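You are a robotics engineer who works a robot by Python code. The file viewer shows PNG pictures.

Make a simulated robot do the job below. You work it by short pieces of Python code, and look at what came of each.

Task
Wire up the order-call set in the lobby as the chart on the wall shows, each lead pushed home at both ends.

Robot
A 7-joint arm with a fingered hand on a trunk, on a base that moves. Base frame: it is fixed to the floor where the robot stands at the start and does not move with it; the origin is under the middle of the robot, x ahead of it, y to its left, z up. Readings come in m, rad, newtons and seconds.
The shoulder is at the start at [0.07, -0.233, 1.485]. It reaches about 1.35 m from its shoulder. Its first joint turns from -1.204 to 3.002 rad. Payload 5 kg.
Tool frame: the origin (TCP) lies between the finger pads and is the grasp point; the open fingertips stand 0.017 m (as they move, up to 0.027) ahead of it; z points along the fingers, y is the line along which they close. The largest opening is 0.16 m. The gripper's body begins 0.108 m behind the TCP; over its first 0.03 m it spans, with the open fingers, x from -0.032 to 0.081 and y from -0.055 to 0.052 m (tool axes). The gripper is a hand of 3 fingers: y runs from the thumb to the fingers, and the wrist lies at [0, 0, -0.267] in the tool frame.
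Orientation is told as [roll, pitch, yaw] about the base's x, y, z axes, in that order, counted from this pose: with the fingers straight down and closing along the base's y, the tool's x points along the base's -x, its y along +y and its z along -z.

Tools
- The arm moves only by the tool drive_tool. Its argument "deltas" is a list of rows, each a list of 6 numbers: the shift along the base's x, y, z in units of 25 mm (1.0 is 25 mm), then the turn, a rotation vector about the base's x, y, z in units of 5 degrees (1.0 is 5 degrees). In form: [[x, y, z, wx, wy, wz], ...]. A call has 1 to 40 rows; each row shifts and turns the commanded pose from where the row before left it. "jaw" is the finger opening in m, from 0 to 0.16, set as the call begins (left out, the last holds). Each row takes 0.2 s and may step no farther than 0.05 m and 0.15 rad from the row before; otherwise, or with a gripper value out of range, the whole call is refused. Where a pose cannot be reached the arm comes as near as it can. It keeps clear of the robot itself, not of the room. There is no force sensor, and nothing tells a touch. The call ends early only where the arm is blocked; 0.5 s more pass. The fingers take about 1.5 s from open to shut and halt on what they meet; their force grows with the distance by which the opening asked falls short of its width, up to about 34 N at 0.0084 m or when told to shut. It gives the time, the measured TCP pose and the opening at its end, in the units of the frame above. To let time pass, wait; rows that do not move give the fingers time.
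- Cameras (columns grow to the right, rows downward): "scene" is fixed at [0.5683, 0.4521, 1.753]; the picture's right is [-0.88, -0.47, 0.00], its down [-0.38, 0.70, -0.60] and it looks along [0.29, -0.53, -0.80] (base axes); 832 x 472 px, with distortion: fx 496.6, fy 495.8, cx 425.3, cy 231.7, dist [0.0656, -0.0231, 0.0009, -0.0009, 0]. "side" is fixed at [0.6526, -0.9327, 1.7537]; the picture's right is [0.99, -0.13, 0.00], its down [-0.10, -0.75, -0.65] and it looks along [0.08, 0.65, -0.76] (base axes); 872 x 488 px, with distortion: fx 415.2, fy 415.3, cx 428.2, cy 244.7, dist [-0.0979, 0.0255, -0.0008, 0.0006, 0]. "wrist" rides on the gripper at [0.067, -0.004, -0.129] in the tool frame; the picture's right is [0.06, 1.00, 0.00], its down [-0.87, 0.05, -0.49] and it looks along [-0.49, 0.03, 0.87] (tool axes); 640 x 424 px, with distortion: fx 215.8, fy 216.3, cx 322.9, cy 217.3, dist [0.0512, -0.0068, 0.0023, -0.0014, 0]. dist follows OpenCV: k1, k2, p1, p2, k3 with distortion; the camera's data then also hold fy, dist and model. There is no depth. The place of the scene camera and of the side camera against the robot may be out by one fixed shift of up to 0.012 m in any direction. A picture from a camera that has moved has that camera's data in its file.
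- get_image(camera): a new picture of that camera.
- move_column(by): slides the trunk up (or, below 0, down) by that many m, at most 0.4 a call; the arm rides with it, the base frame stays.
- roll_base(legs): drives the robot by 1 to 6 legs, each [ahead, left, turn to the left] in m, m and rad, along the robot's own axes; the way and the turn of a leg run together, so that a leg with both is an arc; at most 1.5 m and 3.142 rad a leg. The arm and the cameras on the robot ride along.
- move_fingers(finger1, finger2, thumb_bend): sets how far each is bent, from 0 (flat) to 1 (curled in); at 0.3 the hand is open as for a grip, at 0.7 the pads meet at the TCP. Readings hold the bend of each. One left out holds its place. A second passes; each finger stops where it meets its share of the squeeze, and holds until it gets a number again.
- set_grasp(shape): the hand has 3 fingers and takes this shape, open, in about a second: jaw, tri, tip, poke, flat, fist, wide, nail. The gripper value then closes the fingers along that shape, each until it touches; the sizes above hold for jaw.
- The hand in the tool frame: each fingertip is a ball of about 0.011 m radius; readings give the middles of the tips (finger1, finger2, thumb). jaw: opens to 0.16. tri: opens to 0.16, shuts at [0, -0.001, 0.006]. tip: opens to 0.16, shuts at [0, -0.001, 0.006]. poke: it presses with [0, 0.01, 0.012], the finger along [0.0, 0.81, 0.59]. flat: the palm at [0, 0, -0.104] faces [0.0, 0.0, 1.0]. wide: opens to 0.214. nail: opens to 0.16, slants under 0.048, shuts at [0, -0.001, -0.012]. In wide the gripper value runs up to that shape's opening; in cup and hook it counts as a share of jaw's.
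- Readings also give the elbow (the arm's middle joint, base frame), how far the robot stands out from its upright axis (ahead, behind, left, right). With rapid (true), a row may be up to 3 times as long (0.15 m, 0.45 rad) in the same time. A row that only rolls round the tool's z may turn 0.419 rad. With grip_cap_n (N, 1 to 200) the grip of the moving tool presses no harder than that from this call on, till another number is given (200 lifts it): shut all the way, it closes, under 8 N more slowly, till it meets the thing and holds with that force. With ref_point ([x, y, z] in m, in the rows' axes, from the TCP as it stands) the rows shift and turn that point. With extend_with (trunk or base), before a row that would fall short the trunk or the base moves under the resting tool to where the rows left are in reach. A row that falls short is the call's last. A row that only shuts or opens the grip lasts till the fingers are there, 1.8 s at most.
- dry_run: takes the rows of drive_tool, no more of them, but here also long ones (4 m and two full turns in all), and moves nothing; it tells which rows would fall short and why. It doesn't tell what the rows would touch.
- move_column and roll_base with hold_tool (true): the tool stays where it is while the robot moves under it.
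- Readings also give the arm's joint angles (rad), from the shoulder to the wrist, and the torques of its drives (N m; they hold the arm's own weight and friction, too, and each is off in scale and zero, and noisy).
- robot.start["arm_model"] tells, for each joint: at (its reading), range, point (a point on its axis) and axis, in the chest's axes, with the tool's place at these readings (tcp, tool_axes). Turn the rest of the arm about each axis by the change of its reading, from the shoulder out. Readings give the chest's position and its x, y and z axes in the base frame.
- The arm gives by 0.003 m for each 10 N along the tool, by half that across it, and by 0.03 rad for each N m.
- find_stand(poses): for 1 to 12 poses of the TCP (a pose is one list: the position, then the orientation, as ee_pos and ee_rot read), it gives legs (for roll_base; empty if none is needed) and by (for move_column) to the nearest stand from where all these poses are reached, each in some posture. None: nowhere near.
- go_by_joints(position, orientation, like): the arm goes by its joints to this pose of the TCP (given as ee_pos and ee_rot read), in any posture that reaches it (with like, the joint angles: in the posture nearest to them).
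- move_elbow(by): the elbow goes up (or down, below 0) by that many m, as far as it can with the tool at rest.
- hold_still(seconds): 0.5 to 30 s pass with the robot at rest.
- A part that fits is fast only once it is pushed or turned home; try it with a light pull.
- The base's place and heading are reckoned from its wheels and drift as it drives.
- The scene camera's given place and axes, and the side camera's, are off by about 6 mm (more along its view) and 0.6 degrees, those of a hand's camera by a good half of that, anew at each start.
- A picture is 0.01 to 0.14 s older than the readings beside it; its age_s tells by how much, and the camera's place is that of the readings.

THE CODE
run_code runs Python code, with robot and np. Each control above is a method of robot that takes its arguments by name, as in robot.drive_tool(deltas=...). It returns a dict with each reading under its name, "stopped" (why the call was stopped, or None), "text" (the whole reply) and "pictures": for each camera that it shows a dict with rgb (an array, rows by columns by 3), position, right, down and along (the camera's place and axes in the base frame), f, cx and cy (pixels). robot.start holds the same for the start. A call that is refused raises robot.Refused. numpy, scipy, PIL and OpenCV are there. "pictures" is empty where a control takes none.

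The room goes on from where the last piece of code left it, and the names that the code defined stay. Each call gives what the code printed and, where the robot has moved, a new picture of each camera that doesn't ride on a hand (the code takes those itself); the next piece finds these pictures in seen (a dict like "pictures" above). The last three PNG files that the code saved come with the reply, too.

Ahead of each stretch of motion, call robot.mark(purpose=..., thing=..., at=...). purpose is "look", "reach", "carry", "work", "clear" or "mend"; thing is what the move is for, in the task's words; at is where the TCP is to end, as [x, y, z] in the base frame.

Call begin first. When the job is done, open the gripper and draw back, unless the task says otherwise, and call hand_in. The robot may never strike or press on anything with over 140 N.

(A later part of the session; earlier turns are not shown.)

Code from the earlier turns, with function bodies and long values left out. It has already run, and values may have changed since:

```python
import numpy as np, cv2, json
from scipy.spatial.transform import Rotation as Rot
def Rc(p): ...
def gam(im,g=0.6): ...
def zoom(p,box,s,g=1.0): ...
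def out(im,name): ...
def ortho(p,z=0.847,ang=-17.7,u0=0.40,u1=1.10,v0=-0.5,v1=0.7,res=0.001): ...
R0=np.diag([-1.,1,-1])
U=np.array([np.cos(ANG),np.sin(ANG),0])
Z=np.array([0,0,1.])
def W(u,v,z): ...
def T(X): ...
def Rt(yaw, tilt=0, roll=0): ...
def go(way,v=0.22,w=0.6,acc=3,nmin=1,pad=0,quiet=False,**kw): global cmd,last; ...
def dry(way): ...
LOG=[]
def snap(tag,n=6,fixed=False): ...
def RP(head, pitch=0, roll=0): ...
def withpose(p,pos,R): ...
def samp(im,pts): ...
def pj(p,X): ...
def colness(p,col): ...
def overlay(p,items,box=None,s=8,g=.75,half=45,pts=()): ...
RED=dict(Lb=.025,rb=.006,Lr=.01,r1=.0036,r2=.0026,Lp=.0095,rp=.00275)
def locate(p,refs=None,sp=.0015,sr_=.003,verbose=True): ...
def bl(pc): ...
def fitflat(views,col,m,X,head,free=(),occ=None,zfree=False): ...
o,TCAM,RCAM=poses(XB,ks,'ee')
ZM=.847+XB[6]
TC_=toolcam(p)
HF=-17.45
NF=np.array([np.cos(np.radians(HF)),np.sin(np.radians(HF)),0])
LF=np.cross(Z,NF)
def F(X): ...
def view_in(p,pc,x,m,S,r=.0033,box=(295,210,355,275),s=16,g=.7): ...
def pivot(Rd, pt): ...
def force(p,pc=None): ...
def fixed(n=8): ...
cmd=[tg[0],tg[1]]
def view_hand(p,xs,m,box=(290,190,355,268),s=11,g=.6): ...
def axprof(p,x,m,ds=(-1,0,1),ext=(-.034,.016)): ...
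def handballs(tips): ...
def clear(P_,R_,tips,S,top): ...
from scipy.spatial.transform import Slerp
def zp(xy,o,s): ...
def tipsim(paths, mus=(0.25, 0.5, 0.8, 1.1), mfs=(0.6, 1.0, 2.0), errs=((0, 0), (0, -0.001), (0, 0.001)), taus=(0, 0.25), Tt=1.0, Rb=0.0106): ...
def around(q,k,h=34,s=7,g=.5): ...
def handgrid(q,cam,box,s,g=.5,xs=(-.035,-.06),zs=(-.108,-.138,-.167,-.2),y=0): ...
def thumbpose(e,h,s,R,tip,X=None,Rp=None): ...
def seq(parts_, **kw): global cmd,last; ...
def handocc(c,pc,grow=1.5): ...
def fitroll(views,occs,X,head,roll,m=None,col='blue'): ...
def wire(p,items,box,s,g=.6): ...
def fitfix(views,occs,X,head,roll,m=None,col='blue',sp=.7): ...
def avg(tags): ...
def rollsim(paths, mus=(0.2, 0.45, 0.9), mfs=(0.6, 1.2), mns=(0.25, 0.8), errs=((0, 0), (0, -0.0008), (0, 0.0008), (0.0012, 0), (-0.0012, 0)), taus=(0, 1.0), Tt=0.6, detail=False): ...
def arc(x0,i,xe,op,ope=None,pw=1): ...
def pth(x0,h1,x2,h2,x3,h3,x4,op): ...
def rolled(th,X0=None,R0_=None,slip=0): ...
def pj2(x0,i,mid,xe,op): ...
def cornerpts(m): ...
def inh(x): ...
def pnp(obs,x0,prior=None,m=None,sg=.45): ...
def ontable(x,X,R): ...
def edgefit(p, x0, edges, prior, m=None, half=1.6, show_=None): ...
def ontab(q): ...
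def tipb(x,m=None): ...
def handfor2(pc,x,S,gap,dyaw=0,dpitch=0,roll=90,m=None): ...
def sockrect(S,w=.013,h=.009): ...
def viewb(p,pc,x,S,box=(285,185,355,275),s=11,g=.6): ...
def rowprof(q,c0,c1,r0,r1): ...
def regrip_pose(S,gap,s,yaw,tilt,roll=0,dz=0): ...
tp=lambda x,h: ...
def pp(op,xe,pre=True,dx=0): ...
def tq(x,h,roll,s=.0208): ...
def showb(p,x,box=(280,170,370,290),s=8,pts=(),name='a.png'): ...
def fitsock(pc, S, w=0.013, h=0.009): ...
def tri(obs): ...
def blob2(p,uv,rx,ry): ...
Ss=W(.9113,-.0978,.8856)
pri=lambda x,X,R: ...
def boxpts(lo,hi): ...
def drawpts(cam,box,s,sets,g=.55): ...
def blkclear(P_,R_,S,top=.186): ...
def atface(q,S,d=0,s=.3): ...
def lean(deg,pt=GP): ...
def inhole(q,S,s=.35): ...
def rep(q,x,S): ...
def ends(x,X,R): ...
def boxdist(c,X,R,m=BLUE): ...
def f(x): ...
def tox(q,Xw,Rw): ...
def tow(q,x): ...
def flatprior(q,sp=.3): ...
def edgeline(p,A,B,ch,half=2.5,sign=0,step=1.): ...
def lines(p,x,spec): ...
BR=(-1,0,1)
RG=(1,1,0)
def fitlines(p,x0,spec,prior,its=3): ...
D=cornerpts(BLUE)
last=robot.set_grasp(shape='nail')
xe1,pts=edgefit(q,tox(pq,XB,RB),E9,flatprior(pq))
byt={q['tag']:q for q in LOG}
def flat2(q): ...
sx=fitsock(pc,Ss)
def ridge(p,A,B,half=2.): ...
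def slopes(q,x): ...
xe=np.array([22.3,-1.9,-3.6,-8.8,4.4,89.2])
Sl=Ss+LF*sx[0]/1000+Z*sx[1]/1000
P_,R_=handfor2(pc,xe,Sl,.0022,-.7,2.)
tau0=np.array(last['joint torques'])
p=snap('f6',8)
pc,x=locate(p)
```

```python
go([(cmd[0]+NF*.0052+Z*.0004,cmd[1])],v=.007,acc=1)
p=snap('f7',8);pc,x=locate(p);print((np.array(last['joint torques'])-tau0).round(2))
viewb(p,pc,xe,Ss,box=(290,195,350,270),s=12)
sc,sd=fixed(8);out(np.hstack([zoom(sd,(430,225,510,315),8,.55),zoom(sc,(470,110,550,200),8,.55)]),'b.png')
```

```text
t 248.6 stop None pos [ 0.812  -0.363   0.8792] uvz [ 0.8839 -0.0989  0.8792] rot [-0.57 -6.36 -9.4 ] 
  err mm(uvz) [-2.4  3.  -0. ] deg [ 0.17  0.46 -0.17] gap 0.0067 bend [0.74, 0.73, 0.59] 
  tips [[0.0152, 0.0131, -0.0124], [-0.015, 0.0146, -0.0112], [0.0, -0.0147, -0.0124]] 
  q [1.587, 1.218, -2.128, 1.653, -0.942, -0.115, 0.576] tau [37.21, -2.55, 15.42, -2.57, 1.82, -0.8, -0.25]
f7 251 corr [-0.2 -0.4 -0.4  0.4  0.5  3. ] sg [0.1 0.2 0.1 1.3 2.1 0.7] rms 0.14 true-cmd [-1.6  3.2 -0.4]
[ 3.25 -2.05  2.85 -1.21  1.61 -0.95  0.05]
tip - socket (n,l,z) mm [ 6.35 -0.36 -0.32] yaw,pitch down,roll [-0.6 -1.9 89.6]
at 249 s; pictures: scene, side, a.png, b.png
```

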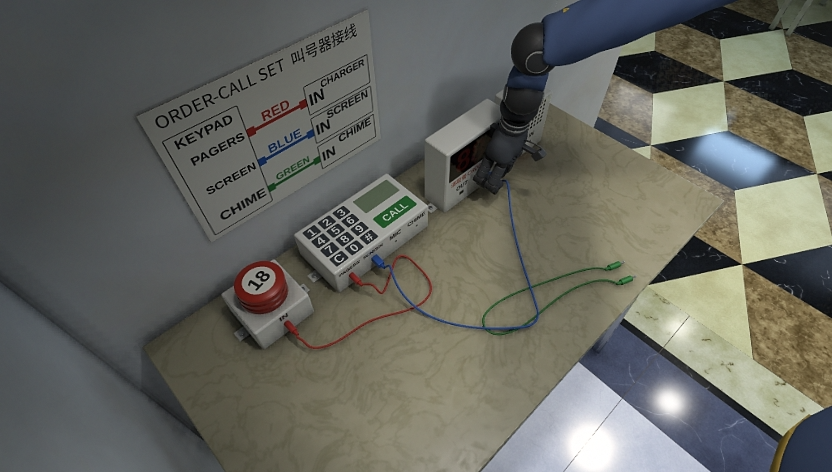

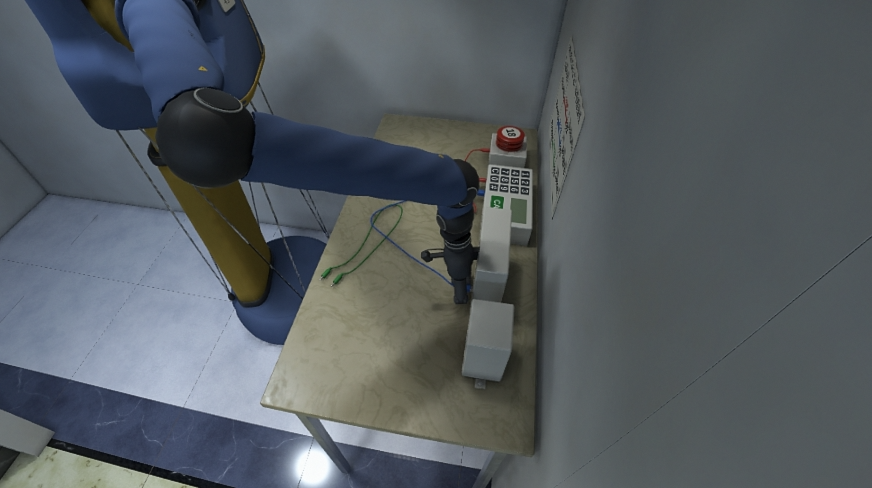

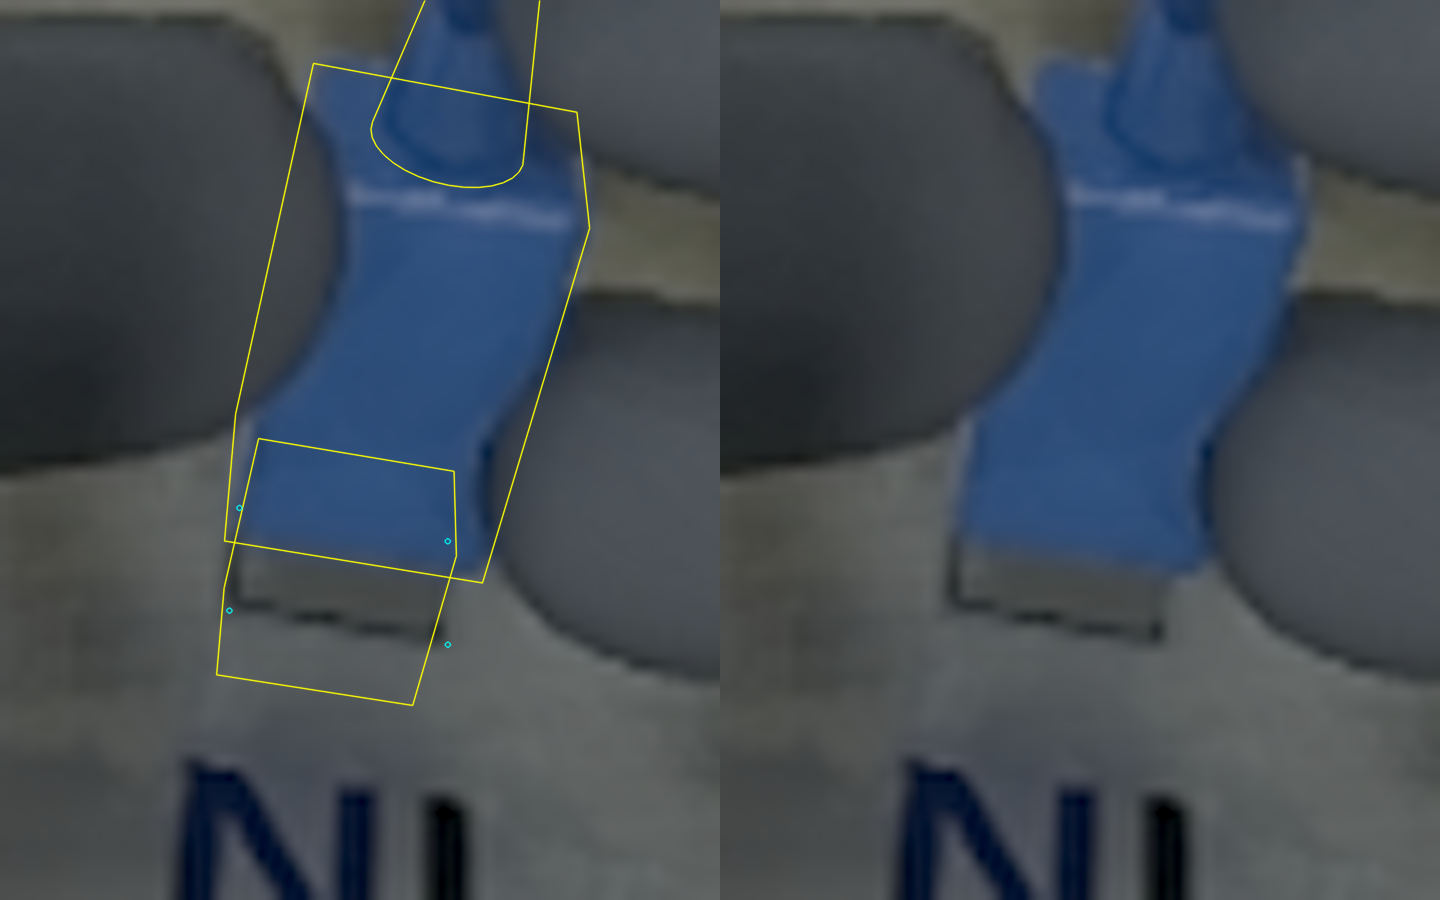

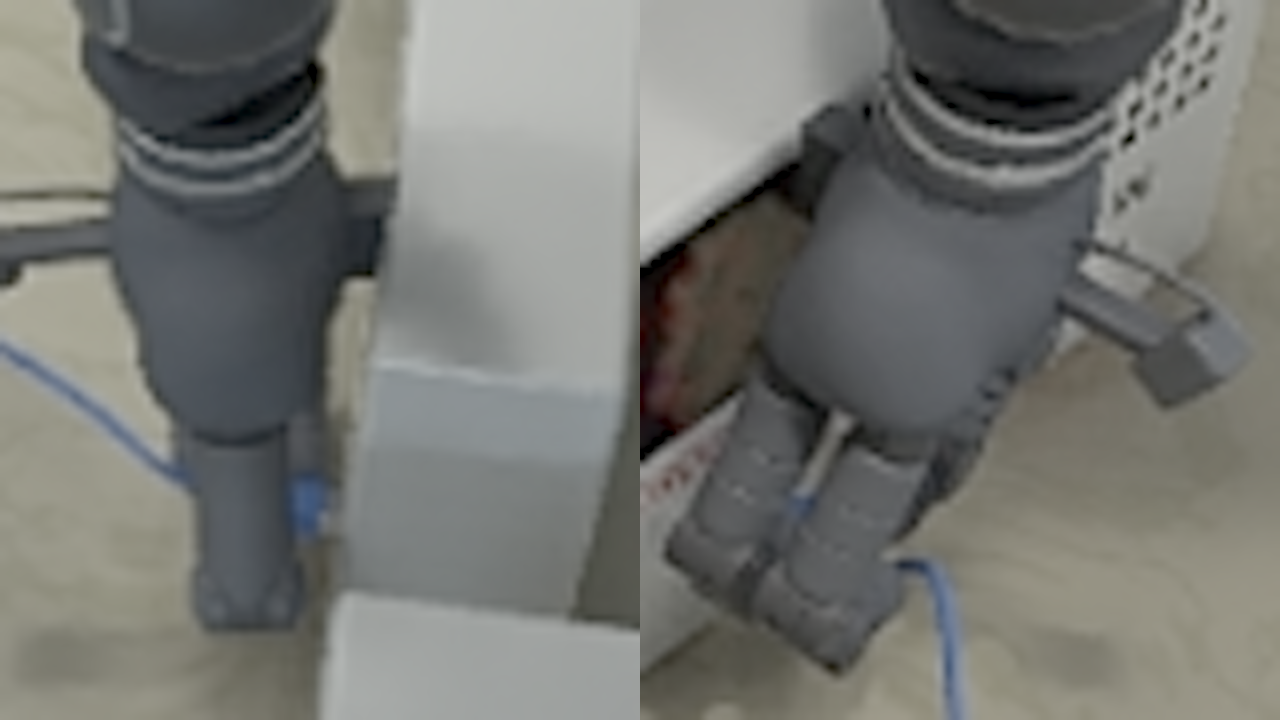

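```python
Xw,Rw=tow(pc,xe);gap=-(Xw-Ss)@NF;print('gap',gap)
OFF=np.array(W(0,.003,0.))
tb=np.array([0,-.0155,-.013]);Bth=pc['ee']+pc['R']@tb;print(F(Bth-Ss))
Rn=Rt(HF+9,14,0);tgt=Bth*[1,1,0]+Z*(Ss[2]+.003)-NF*.0008
Pn=tgt-Rn@tb-OFF
print('block now',blkclear(pc['ee']-OFF,cmd[1],Ss),'regrip',blkclear(Pn,Rn,Ss),'home',blkclear(Pn+NF*gap,Rn,Ss),clear(Pn+OFF+NF*gap,Rn,pc['tips'],Ss,.185))
print(F(Pn+OFF+pc['tips']@Rn.T-Ss).round(4) if False else [(1000*F(Pn+OFF+Rn@t-Ss)).round(1) for t in pc['tips']])
robot.mark(purpose='reach',thing='blue lead, second plug: deeper grip with the wrist clear of the screen',at=[float(a) for a in Pn])
go([(cmd[0]-NF*.0017,cmd[1])],v=.01,acc=1,quiet=True)
seq([([tuple(cmd)],.01,1,1),([(Pn,Rn)],.01,2,0)],jaw=.021)
p=snap('f8',8);pc,x=locate(p)
xx=tox(pc,Ss-NF*gap,RP(HF,0,90));showb(p,xx,box=(280,185,360,280),s=8);print(xx.round(1))
```

```text
gap 0.005645084461231325
[-0.0267 -0.0169  0.0063]
block now -6.9 regrip 8.5 home 2.8 {'thumb0': np.float64(6.8), 'table': np.float64(24.4), 'thumb1': np.float64(6.8), 'thumb2': np.float64(7.9), 'f20': np.float64(1.1), 'f21': np.float64(6.3)}
[array([-46.4,   9. ,  -1.3]), array([-17.4,  15.1,   4.9]), array([-27.5, -16.1,   2.4])]
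t 251.2 stop None pos [ 0.8114 -0.3633  0.8764] uvz [ 0.8834 -0.0994  0.8764] rot [  0.17 -13.92  -8.54] 
  err mm(uvz) [-1.1  2.6  0.4] deg [ 0.18  0.05 -0.05] gap 0.0208 bend [0.7, 0.7, 0.55] 
  tips [[0.0149, 0.0211, -0.0124], [-0.0142, 0.0207, -0.0113], [-0.0001, -0.0222, -0.0129]] 
  q [1.56, 1.29, -2.119, 1.728, -0.806, -0.216, 0.531] tau [31.35, 0.65, 13.52, 0.19, 0.69, -0.44, -0.26]
f8 224 corr [-0.2 -0.2 -0.3  0.6  1.7 -1.4] sg [0.1 0.2 0.1 1.4 2.6 0.7] rms 0.17 true-cmd [-0.4  2.6  0.1]
[23.9 -1.7 -3.9 -9.1 13.6 87.6]
at 251 s; pictures: scene, side, a.png
```

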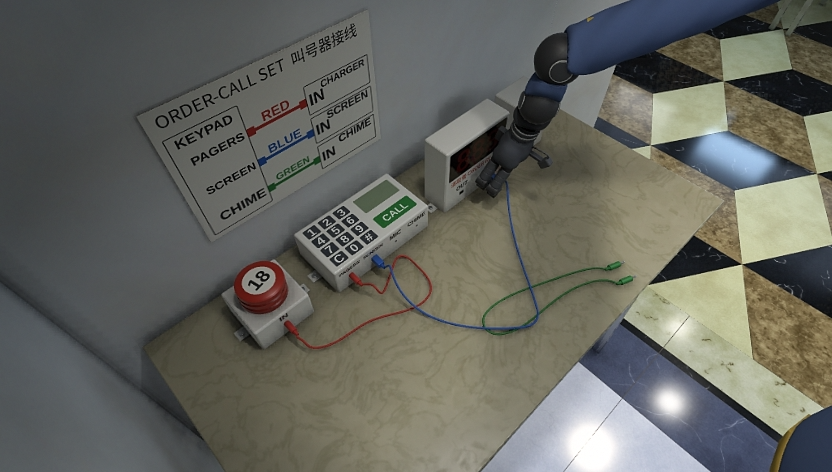

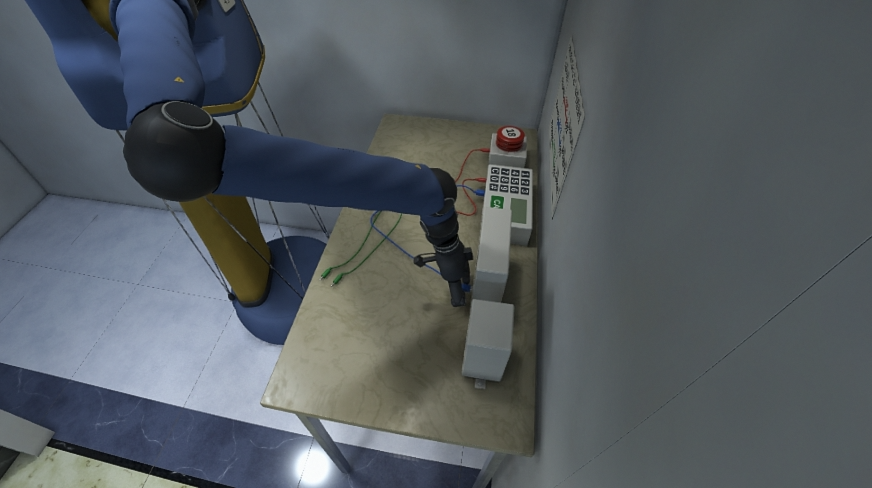

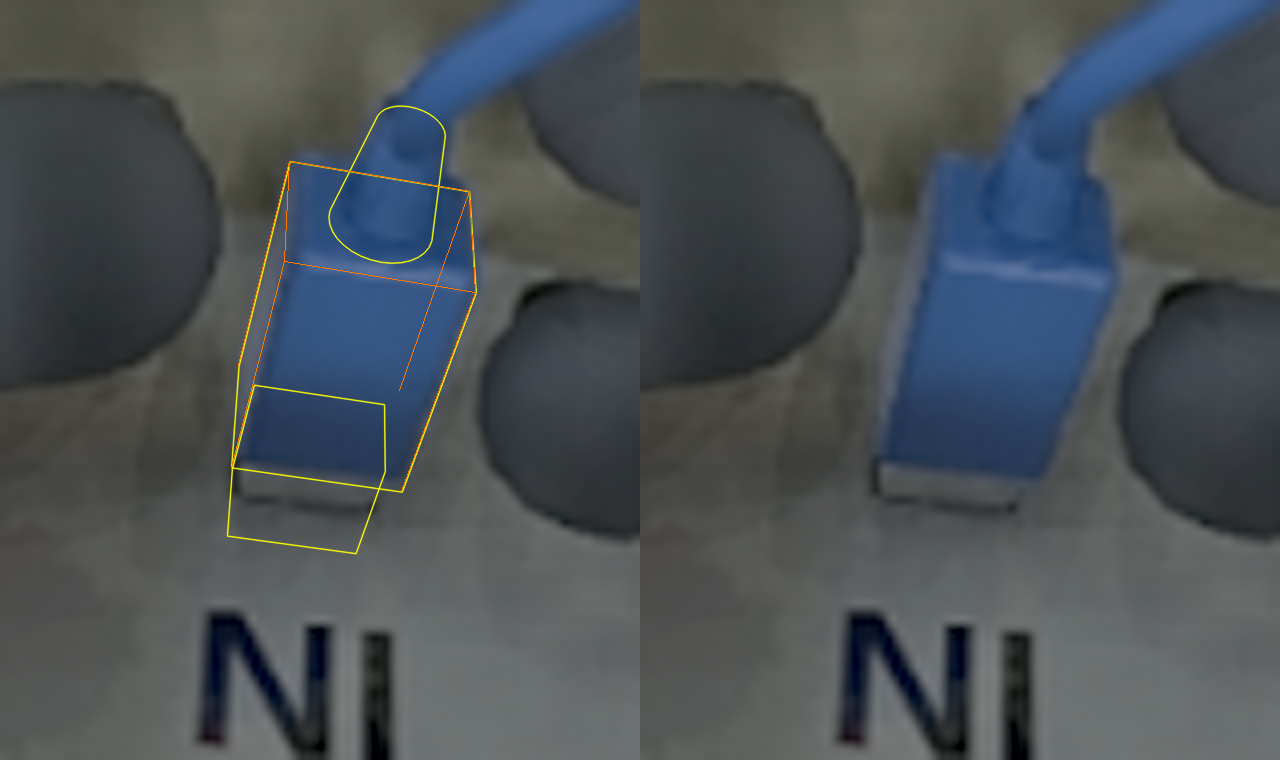

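```python
go([tuple(cmd)],acc=1,jaw=.002,grip_cap_n=30,pad=1,quiet=True)
q=snap('f9',6);tau0=np.array(last['joint torques']);print(last['fingertips'],(1000*T(q['ee']-cmd[0])).round(1))
robot.mark(purpose='work',thing='blue lead, second plug: push home in screen IN',at=[float(a) for a in cmd[0]+NF*.007])
go([(cmd[0]+NF*.0105,cmd[1])],v=.01,acc=1)
p=snap('f10',8);pc,x=locate(p);print((np.array(last['joint torques'])-tau0).round(2))
showb(q,xx,box=(280,185,360,280),s=8,name='b.png')
xx=tox(pc,Ss,RP(HF,0,90));showb(p,xx,box=(280,185,360,280),s=8);print(xx.round(1))
```

```text
[[0.0148, 0.0127, -0.013], [-0.0146, 0.0155, -0.0115], [0.0004, -0.0162, -0.0149]] [-1.4  2.4  0.7]
t 253.9 stop None pos [ 0.8181 -0.3653  0.8764] uvz [ 0.8904 -0.0993  0.8764] rot [  0.17 -13.98  -8.65] 
  err mm(uvz) [-4.6  2.7  0.4] deg [ 0.17 -0.01 -0.16] gap 0.0068 bend [0.74, 0.73, 0.59] 
  tips [[0.0148, 0.0127, -0.013], [-0.0146, 0.0155, -0.0115], [-0.0002, -0.0155, -0.0145]] 
  q [1.574, 1.276, -2.142, 1.71, -0.796, -0.204, 0.532] tau [38.28, -4.37, 19.25, -4.49, 5.01, -2.08, -0.31]
f10 224 corr [-0.7 -0.1 -0.1  2.2  0.3  0.2] sg [0.1 0.2 0.1 1.3 2.2 0.7] rms 0.14 true-cmd [-4.2  3.8  0.3]
[ 6.82 -4.83  5.89 -4.82  4.1  -1.69 -0.08]
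[23.1 -1.6 -3.9 -9.1 13.7 87.5]
at 254 s; pictures: scene, side, b.png, a.png
```

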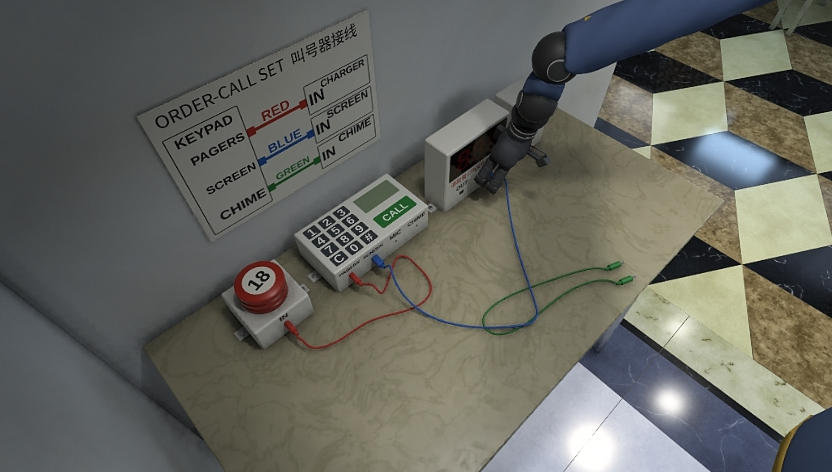

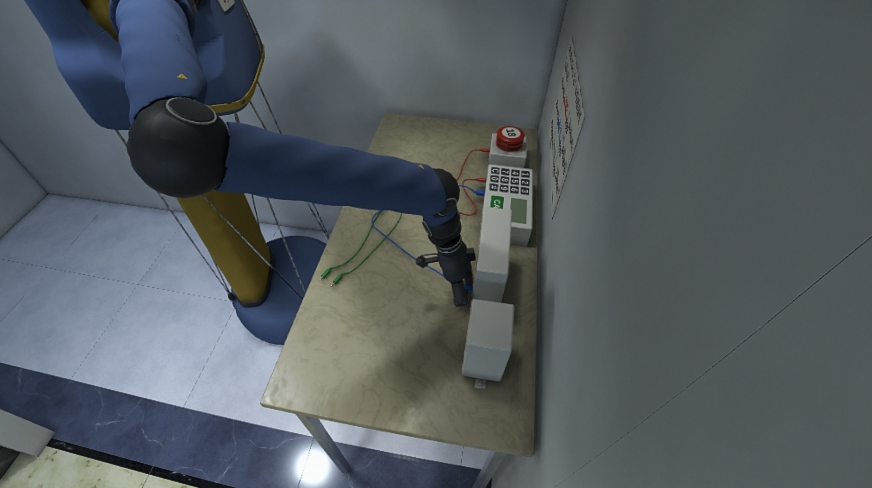

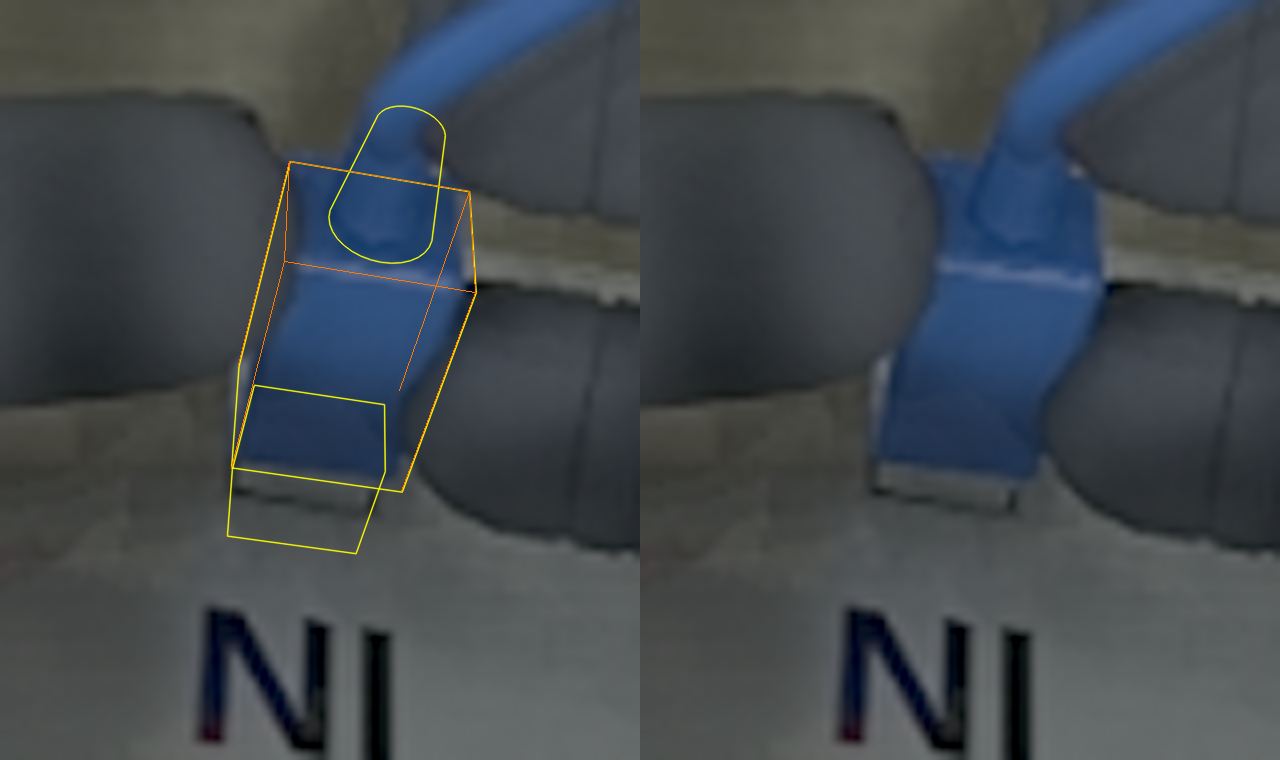

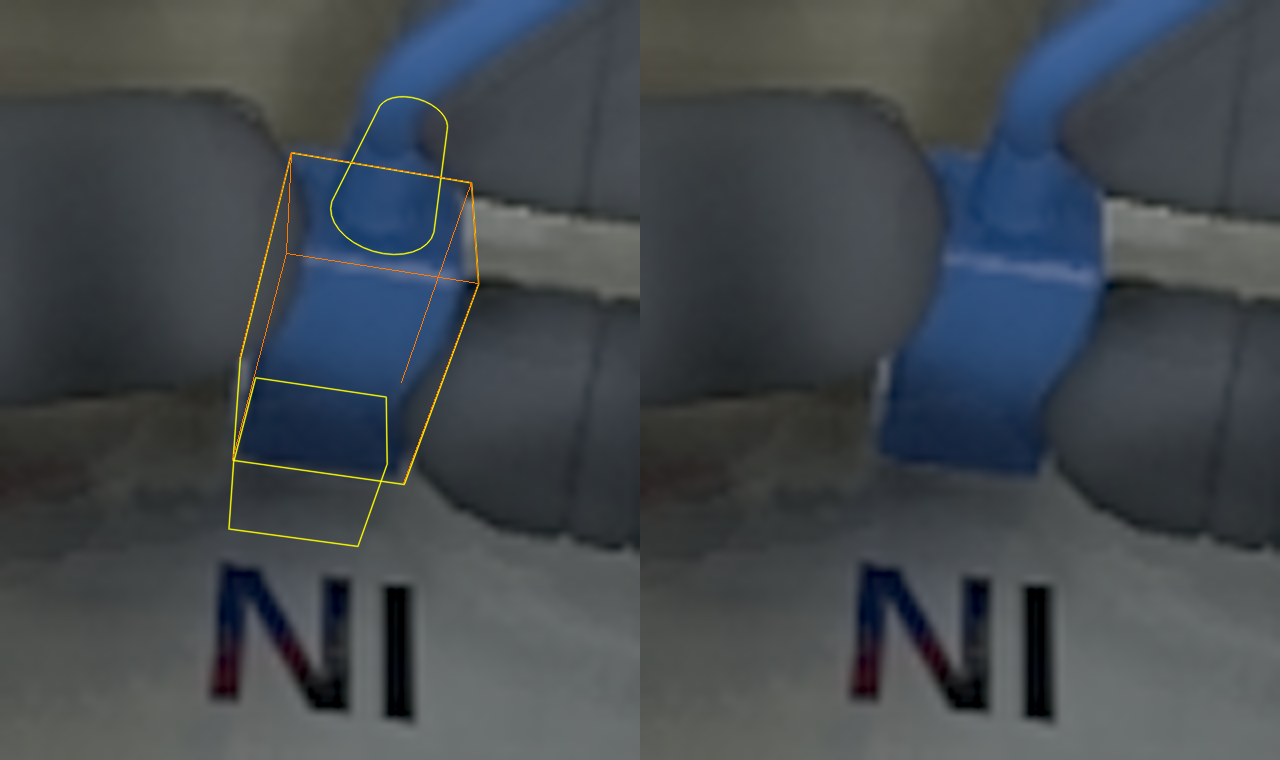

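```python
p10=pc
go([(cmd[0]+NF*.0022,cmd[1])],v=.008,acc=1,pad=1,quiet=True)
q=snap('f11',6);pq,_=locate(q);print('push',(np.array(last['joint torques'])-tau0).round(2),(1000*F(pq['ee']-p10['ee'])).round(2))
showb(q,tox(pq,Ss,RP(HF,0,90)),box=(280,185,360,280),s=8,name='b.png')
go([(cmd[0]-NF*.0082,cmd[1])],v=.012,acc=1,pad=1,quiet=True)
p=snap('f12',6);pc,_=locate(p);print('pull',(np.array(last['joint torques'])-tau0).round(2),(1000*F(pc['ee']-p10['ee'])).round(2))
showb(p,tox(pc,Ss,RP(HF,0,90)),box=(280,185,360,280),s=8)
```

```text
f11 230 corr [-0.7 -0.1 -0.2  1.7  0.3  1.9] sg [0.1 0.2 0.1 1.3 2.2 0.7] rms 0.13 true-cmd [-6.1  4.4  0.3]
push [10.92 -5.96  8.27 -7.94  5.23 -2.72 -0.1 ] [ 0.23 -0.01 -0.  ]
f12 217 corr [-0.6 -1.1  0.9  1.2  0.7  0.2] sg [0.1 0.2 0.1 1.3 2.3 0.7] rms 0.15 true-cmd [1.5 2.8 0.8]
pull [-0.87 -1.84 -0.51  2.1  -0.21  0.96 -0.07] [-0.29  0.74  0.55]
at 256 s; pictures: scene, side, b.png, a.png
```

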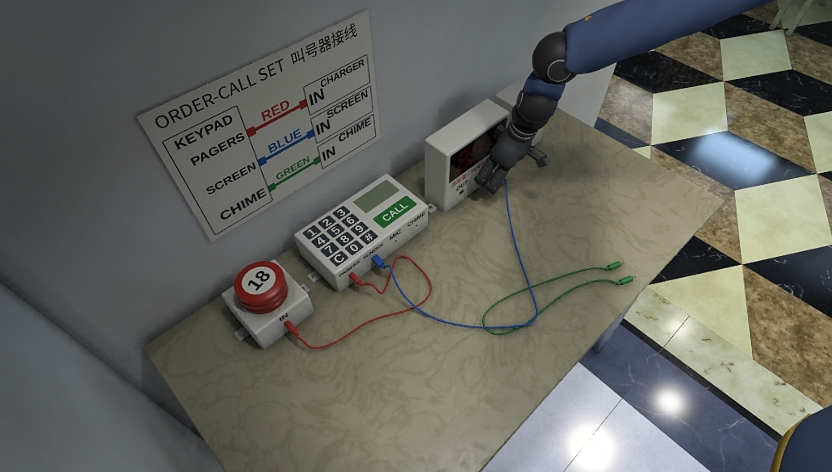

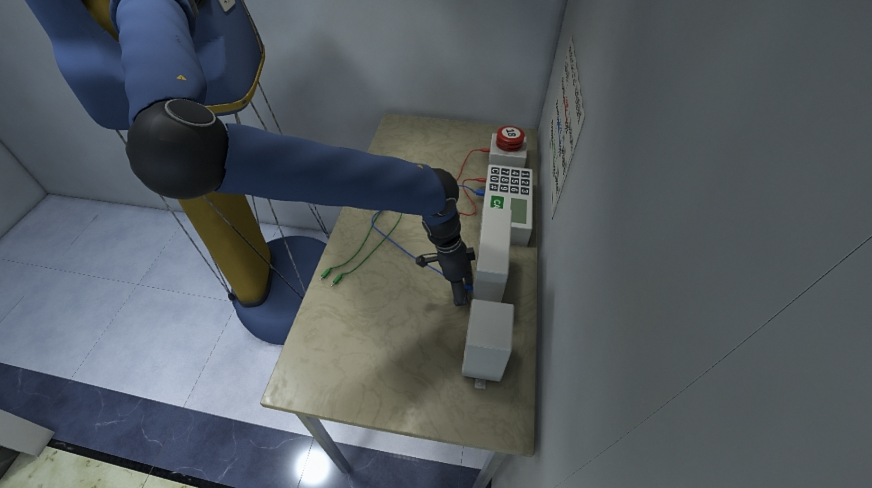

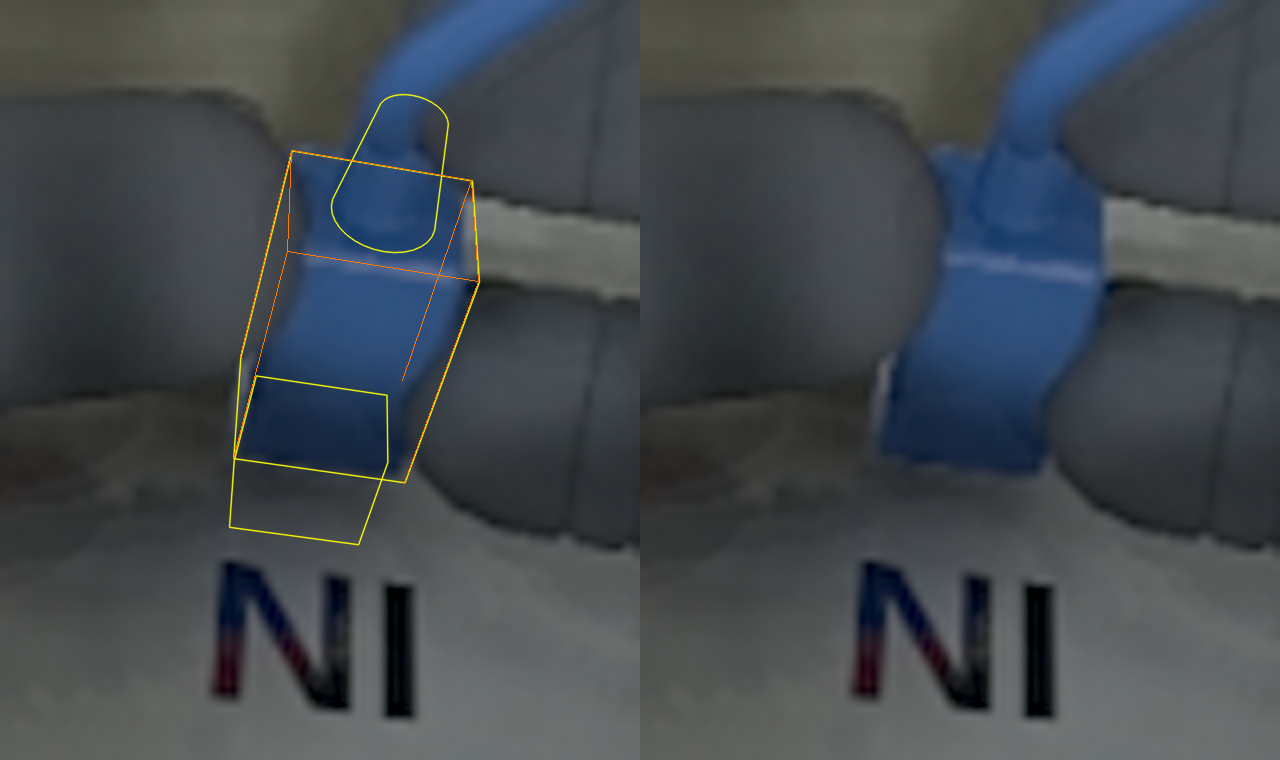

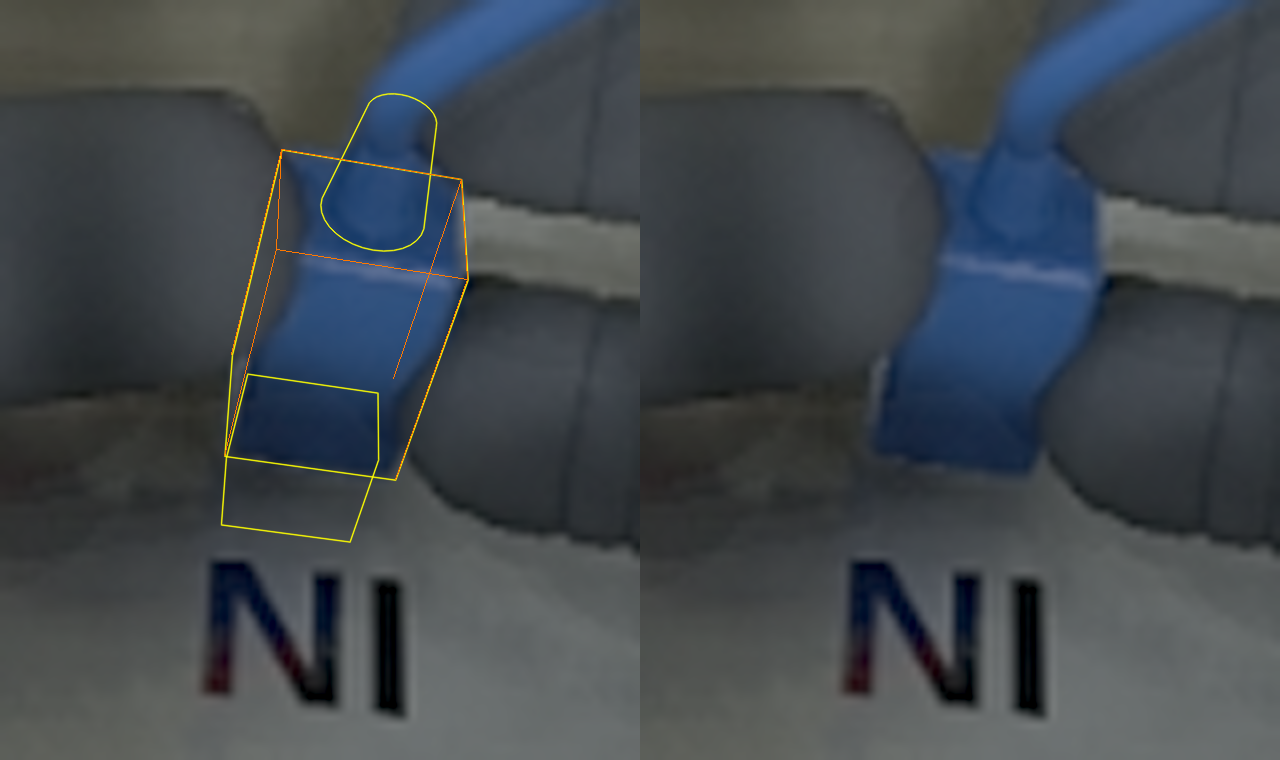

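```python
sc,sd=fixed(12)
oc=ortho(sc,z=ZM+.004,u0=.44,u1=.94,v0=-.32,v1=.36,res=.0007);od=ortho(sd,z=ZM+.004,u0=.44,u1=.66,v0=-.22,v1=.08,res=.0004)
im=gam(oc,.7)
for u in np.arange(.45,.94,.05): cv2.line(im,(0,int((.94-u)/.0007)),(8,int((.94-u)/.0007)),(255,255,0));cv2.putText(im,'%.2f'%u,(10,int((.94-u)/.0007)+4),0,.4,(255,255,0))
for v in np.arange(-.3,.36,.05): cv2.putText(im,'|%.2f'%v,(int((.36-v)/.0007)-2,12),0,.4,(255,255,0))
out(im,'a.png')
oc2=ortho(sc,z=ZM+.004,u0=.44,u1=.66,v0=-.22,v1=.08,res=.0004);out(np.hstack([gam(oc2,.7),gam(od,.7)]),'b.png')
G0=W(.536,-.108,ZM+.005);vis=[]
for q in LOG:
    pcq=withpose(q,q['ee']+q['R']@TCAM,q['R']@RCAM);Xc=(G0-pcq['position'])@Rc(pcq)
    if Xc[2]<.05: continue
    uv=pj(pcq,G0)
    if 20<uv[0]<620 and 20<uv[1]<404:
        x0,y0=int(uv[0]),int(uv[1]);c=colness(q,'green')[y0-20:y0+20,x0-20:x0+20];vis.append((q['tag'],round(float(Xc[2]),2),int((c>c.max()*.5).sum()),round(float(c.max()),2),uv.round(0).tolist()))
print(vis)
```

```text
[('afterbase', 0.43, 269, 0.46, [527.0, 153.0]), ('b3', 0.29, 86, 0.75, [75.0, 280.0]), ('c1', 0.36, 1093, 0.07, [184.0, 374.0]), ('c2', 0.34, 959, 0.07, [169.0, 386.0]), ('c3', 0.34, 1203, 0.07, [173.0, 389.0]), ('c4', 0.33, 1568, 0.05, [177.0, 398.0]), ('c5', 0.39, 444, 0.08, [203.0, 349.0]), ('c6', 0.36, 28, 0.2, [157.0, 337.0]), ('c7', 0.31, 127, 0.13, [129.0, 380.0]), ('c7b', 0.31, 91, 0.13, [129.0, 380.0]), ('c8', 0.31, 470, 0.1, [126.0, 381.0]), ('c9', 0.33, 39, 0.18, [139.0, 362.0])]
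at 256 s; pictures: a.png, b.png
```

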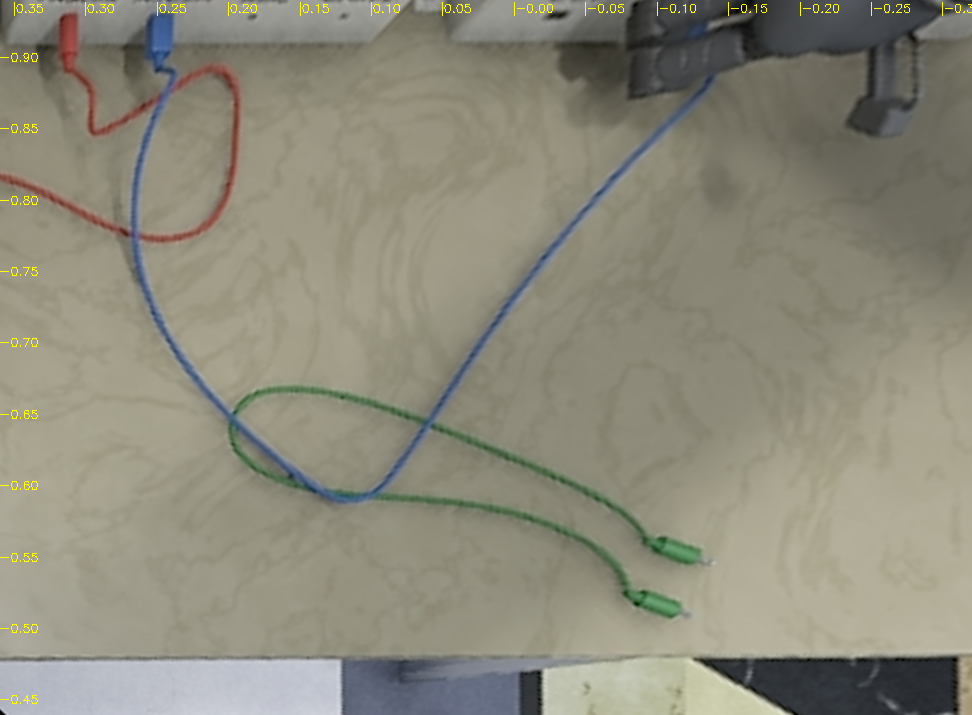

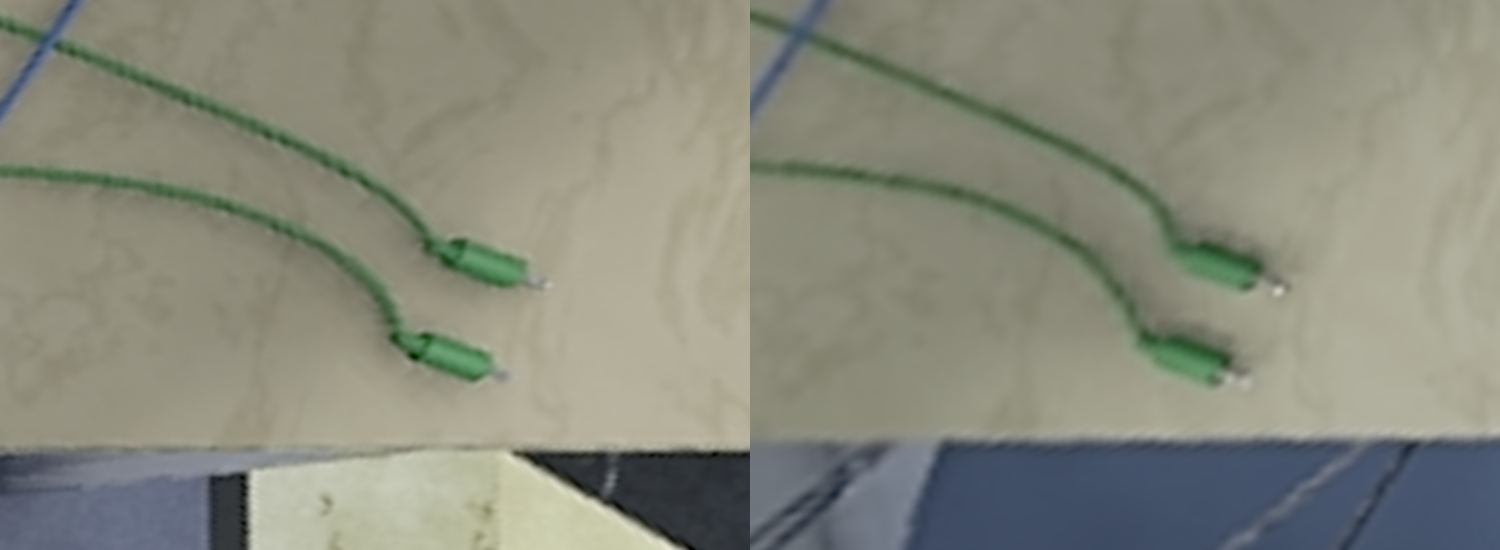

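```python
GREEN=dict(RED,Lp=.013,rp=.0018)
XA,RA=W(.550,-.129,ZM+.0057),RP(-126);XB,RB=W(.513,-.114,ZM+.0057),RP(-126)
m,XA,RA,hA,e_=fitflat([sc,sd],'green',GREEN,XA,-126);print(T(XA),hA,e_)
m,XB,RB,hB,e_=fitflat([sc,sd],'green',GREEN,XB,-126);print(T(XB),hB,e_)
Ph=cmd[0]+Z*.045-NF*.012
robot.mark(purpose='clear',thing='blue lead, second plug',at=[float(a) for a in Ph])
seq([([(cmd[0]+NF*.001,cmd[1])],.01,1,2),([(cmd[0]+Z*.025-NF*.002,cmd[1]),(Ph,cmd[1])],.08,2,0)],jaw=.044)
p=snap('f13',8);pc,_=locate(p)
xx=tox(pc,Ss,RP(HF,0,90));showb(p,xx,box=(290,160,360,240),s=10)
xf,pts=edgefit(p,xx,[('fQ','fP',.15,.85),('rQ','fQ',.1,.9),('rP','fP',.1,.9),('rQ','rP',.15,.85)],lambda x,X,R:inhole(pc,Ss,.1)(x,X,R)+[(x[4]-xx[4])/1.5,(x[5]-xx[5])/2]);rep(pc,xf,Ss)
Rg=Rt(hA);print(dry([(W(.72,-.1,.96),Rt(-60,5)),(XA+Z*.05,Rg),(XA+Z*.0,Rg),(XB+Z*.0,Rg)]))
```

```text
[ 0.5504 -0.1226  0.8551] -127.19798978486226 0.6899401485805209
[ 0.5133 -0.1095  0.8551] -127.70959781635199 0.7163160357247844
t 257.6 stop None pos [ 0.8058 -0.3608  0.921 ] uvz [ 0.8773 -0.0987  0.921 ] rot [  0.23 -13.98  -8.65] 
  err mm(uvz) [0.4 3.3 0. ] deg [ 0.22 -0.01 -0.15] gap 0.043 bend [0.63, 0.63, 0.5] 
  tips [[0.0149, 0.0331, -0.0122], [-0.0152, 0.032, -0.0129], [-0.0002, -0.0337, -0.0125]] 
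  q [1.621, 1.335, -2.093, 1.787, -0.894, -0.22, 0.543] tau [29.21, -2.71, 14.05, -0.5, 0.75, -0.42, -0.22]
f13 393 corr [-1.  -0.3  0.2  1.2 -2.   1. ] sg [0.2 0.1 0.1 0.9 2.  0.5] rms 0.14 true-cmd [0.3 2.8 0.2]
[24.9 -4.2 42.9 -8.8 13.8 89. ] sg [0.2 0.1 0.1 0.6 0.7 1.2] {'fQfP': 0.05, 'rQfQ': 0.27, 'rPfP': -0.26, 'rQrP': -0.02}
   front-socket [-0. -0.  0.] yaw,pitch down,roll [ 0.4 -0.1 91.4]
every row is in reach
fingertips at the last pose, as now bent (base frame): [[0.492, -0.265, 0.868], [0.473, -0.288, 0.868], [0.429, -0.236, 0.869]]
at 258 s; pictures: scene, side, a.png
```

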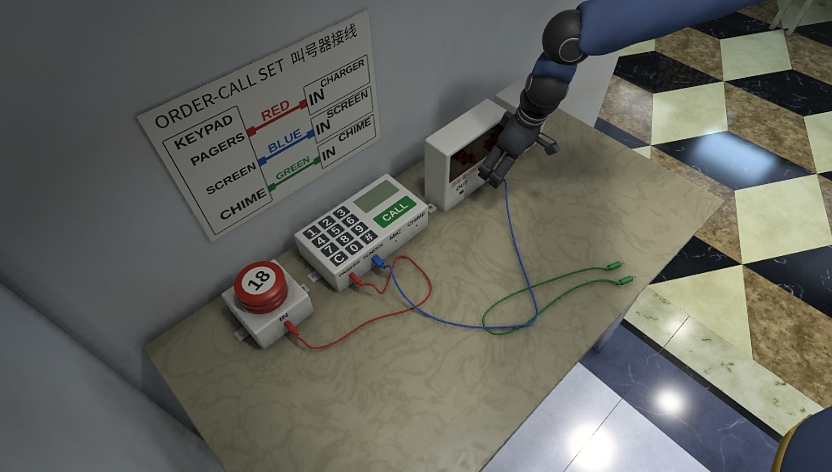

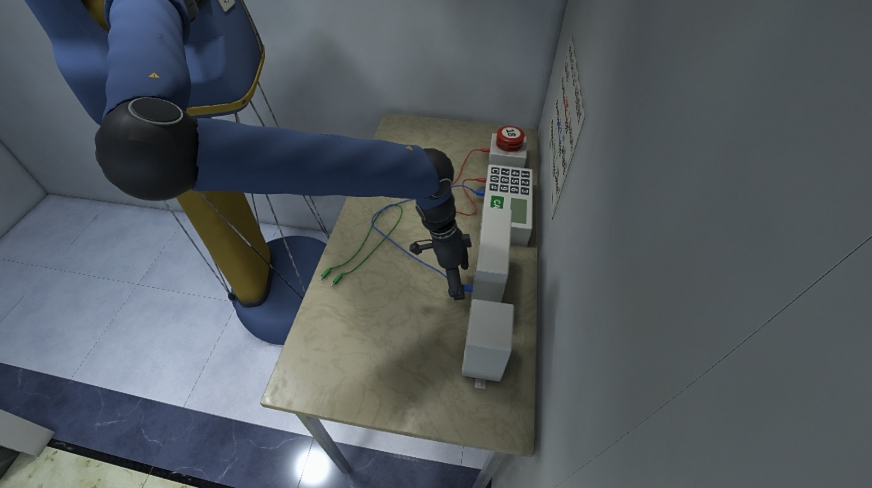

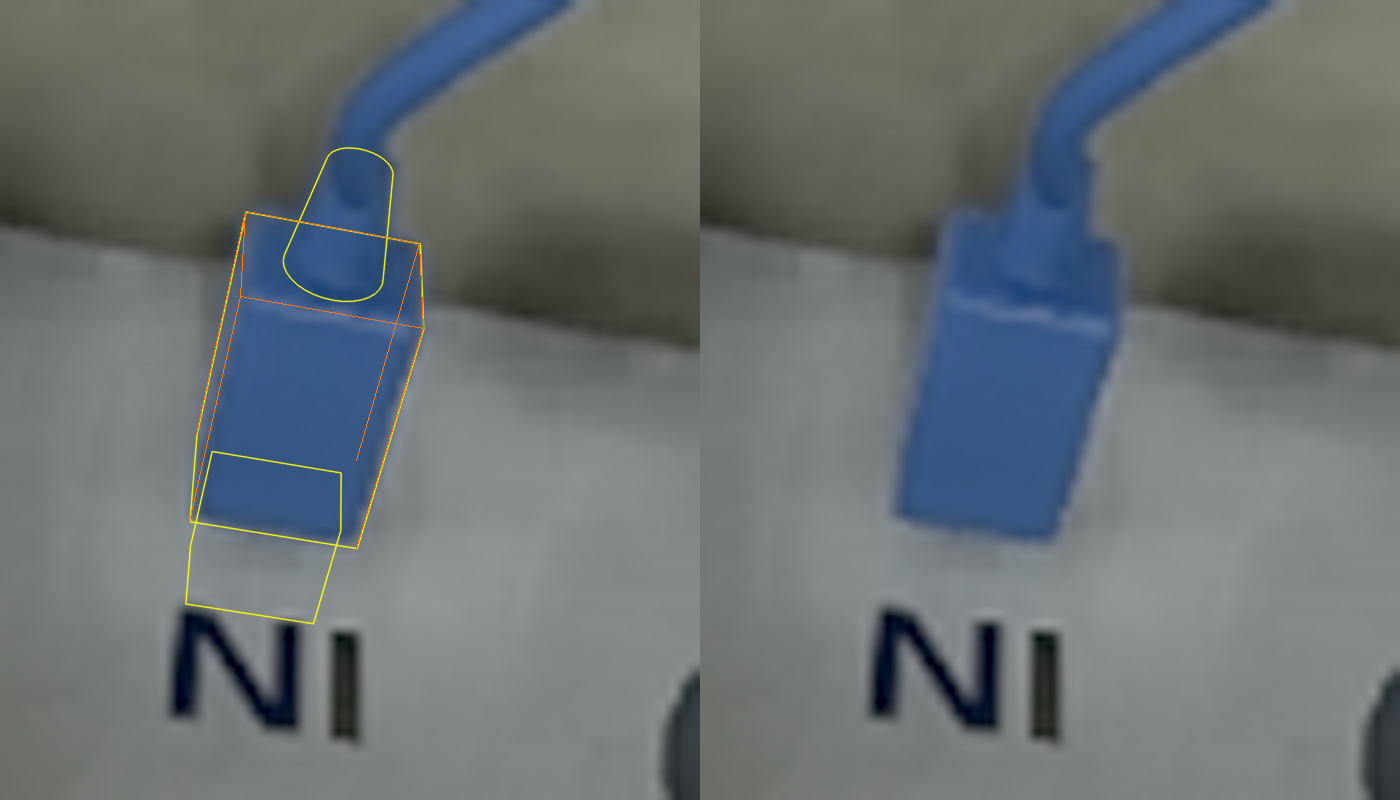

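```python
OFF=np.array([.0005,.002,.002])
aA,eA=RA[:,0],RA[:,1];print('spacing',(XA-XB)@eA,(XA-XB)@aA)
Rg=Rt(hA);gapc=(XA-XB)@eA/2
Pt=XA-aA*.020+eA*(.0415-gapc);Pt=np.r_[Pt[:2],ZM+.044]-OFF
robot.mark(purpose='reach',thing='green lead, first plug',at=[float(a) for a in Pt-Z*.024])
sl=Slerp([0,1],Rot.from_matrix([cmd[1],Rg]))
go([(W(.835,-.10,.955),sl(.08).as_matrix()),(W(.70,-.11,.955),sl(.6).as_matrix()),(Pt+Z*.025+U*.012,sl(.98).as_matrix()),(Pt,Rg)],v=.2,w=.7,acc=4,jaw=.06)
p=snap('g0',8,True);pc,_=locate(p);print(((bl(pc)[:,2]-ZM)*1000).round(1))
out(np.hstack([overlay(pc,[(GREEN,XA,RA),(GREEN,XB,RB)],box=(200,130,380,260),s=4,g=.6),zoom(p,(200,130,380,260),4,.6)]),'a.png')
```

```text
spacing 0.03936847811208871 -0.00010158263907035271
t 261.8 stop None pos [ 0.516  -0.2798  0.8918] uvz [ 0.5766 -0.1097  0.8918] rot [   0.      0.   -127.25] 
  err mm(uvz) [-1.2  3.4  0.4] deg [ 0.    0.   -0.06] gap 0.0604 bend [0.57, 0.57, 0.42] 
  tips [[0.0149, 0.0402, -0.0023], [-0.0152, 0.0402, -0.0029], [0.0004, -0.0427, -0.0032]] 
  q [1.435, 1.578, -2.049, 2.21, -1.058, -0.358, 2.761] tau [12.49, 5.8, 10.0, 4.68, 0.14, -0.34, -0.28]
g0 688 corr [ 0.4 -0.5 -0.  -2.7  0.  -1.1] sg [0.1 0.1 0.1 0.6 0.5 0.4] rms 0.15 true-cmd [0.3 3.  0.4]
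[44.7 45.4 45.5]
at 262 s; pictures: scene, side, a.png
```

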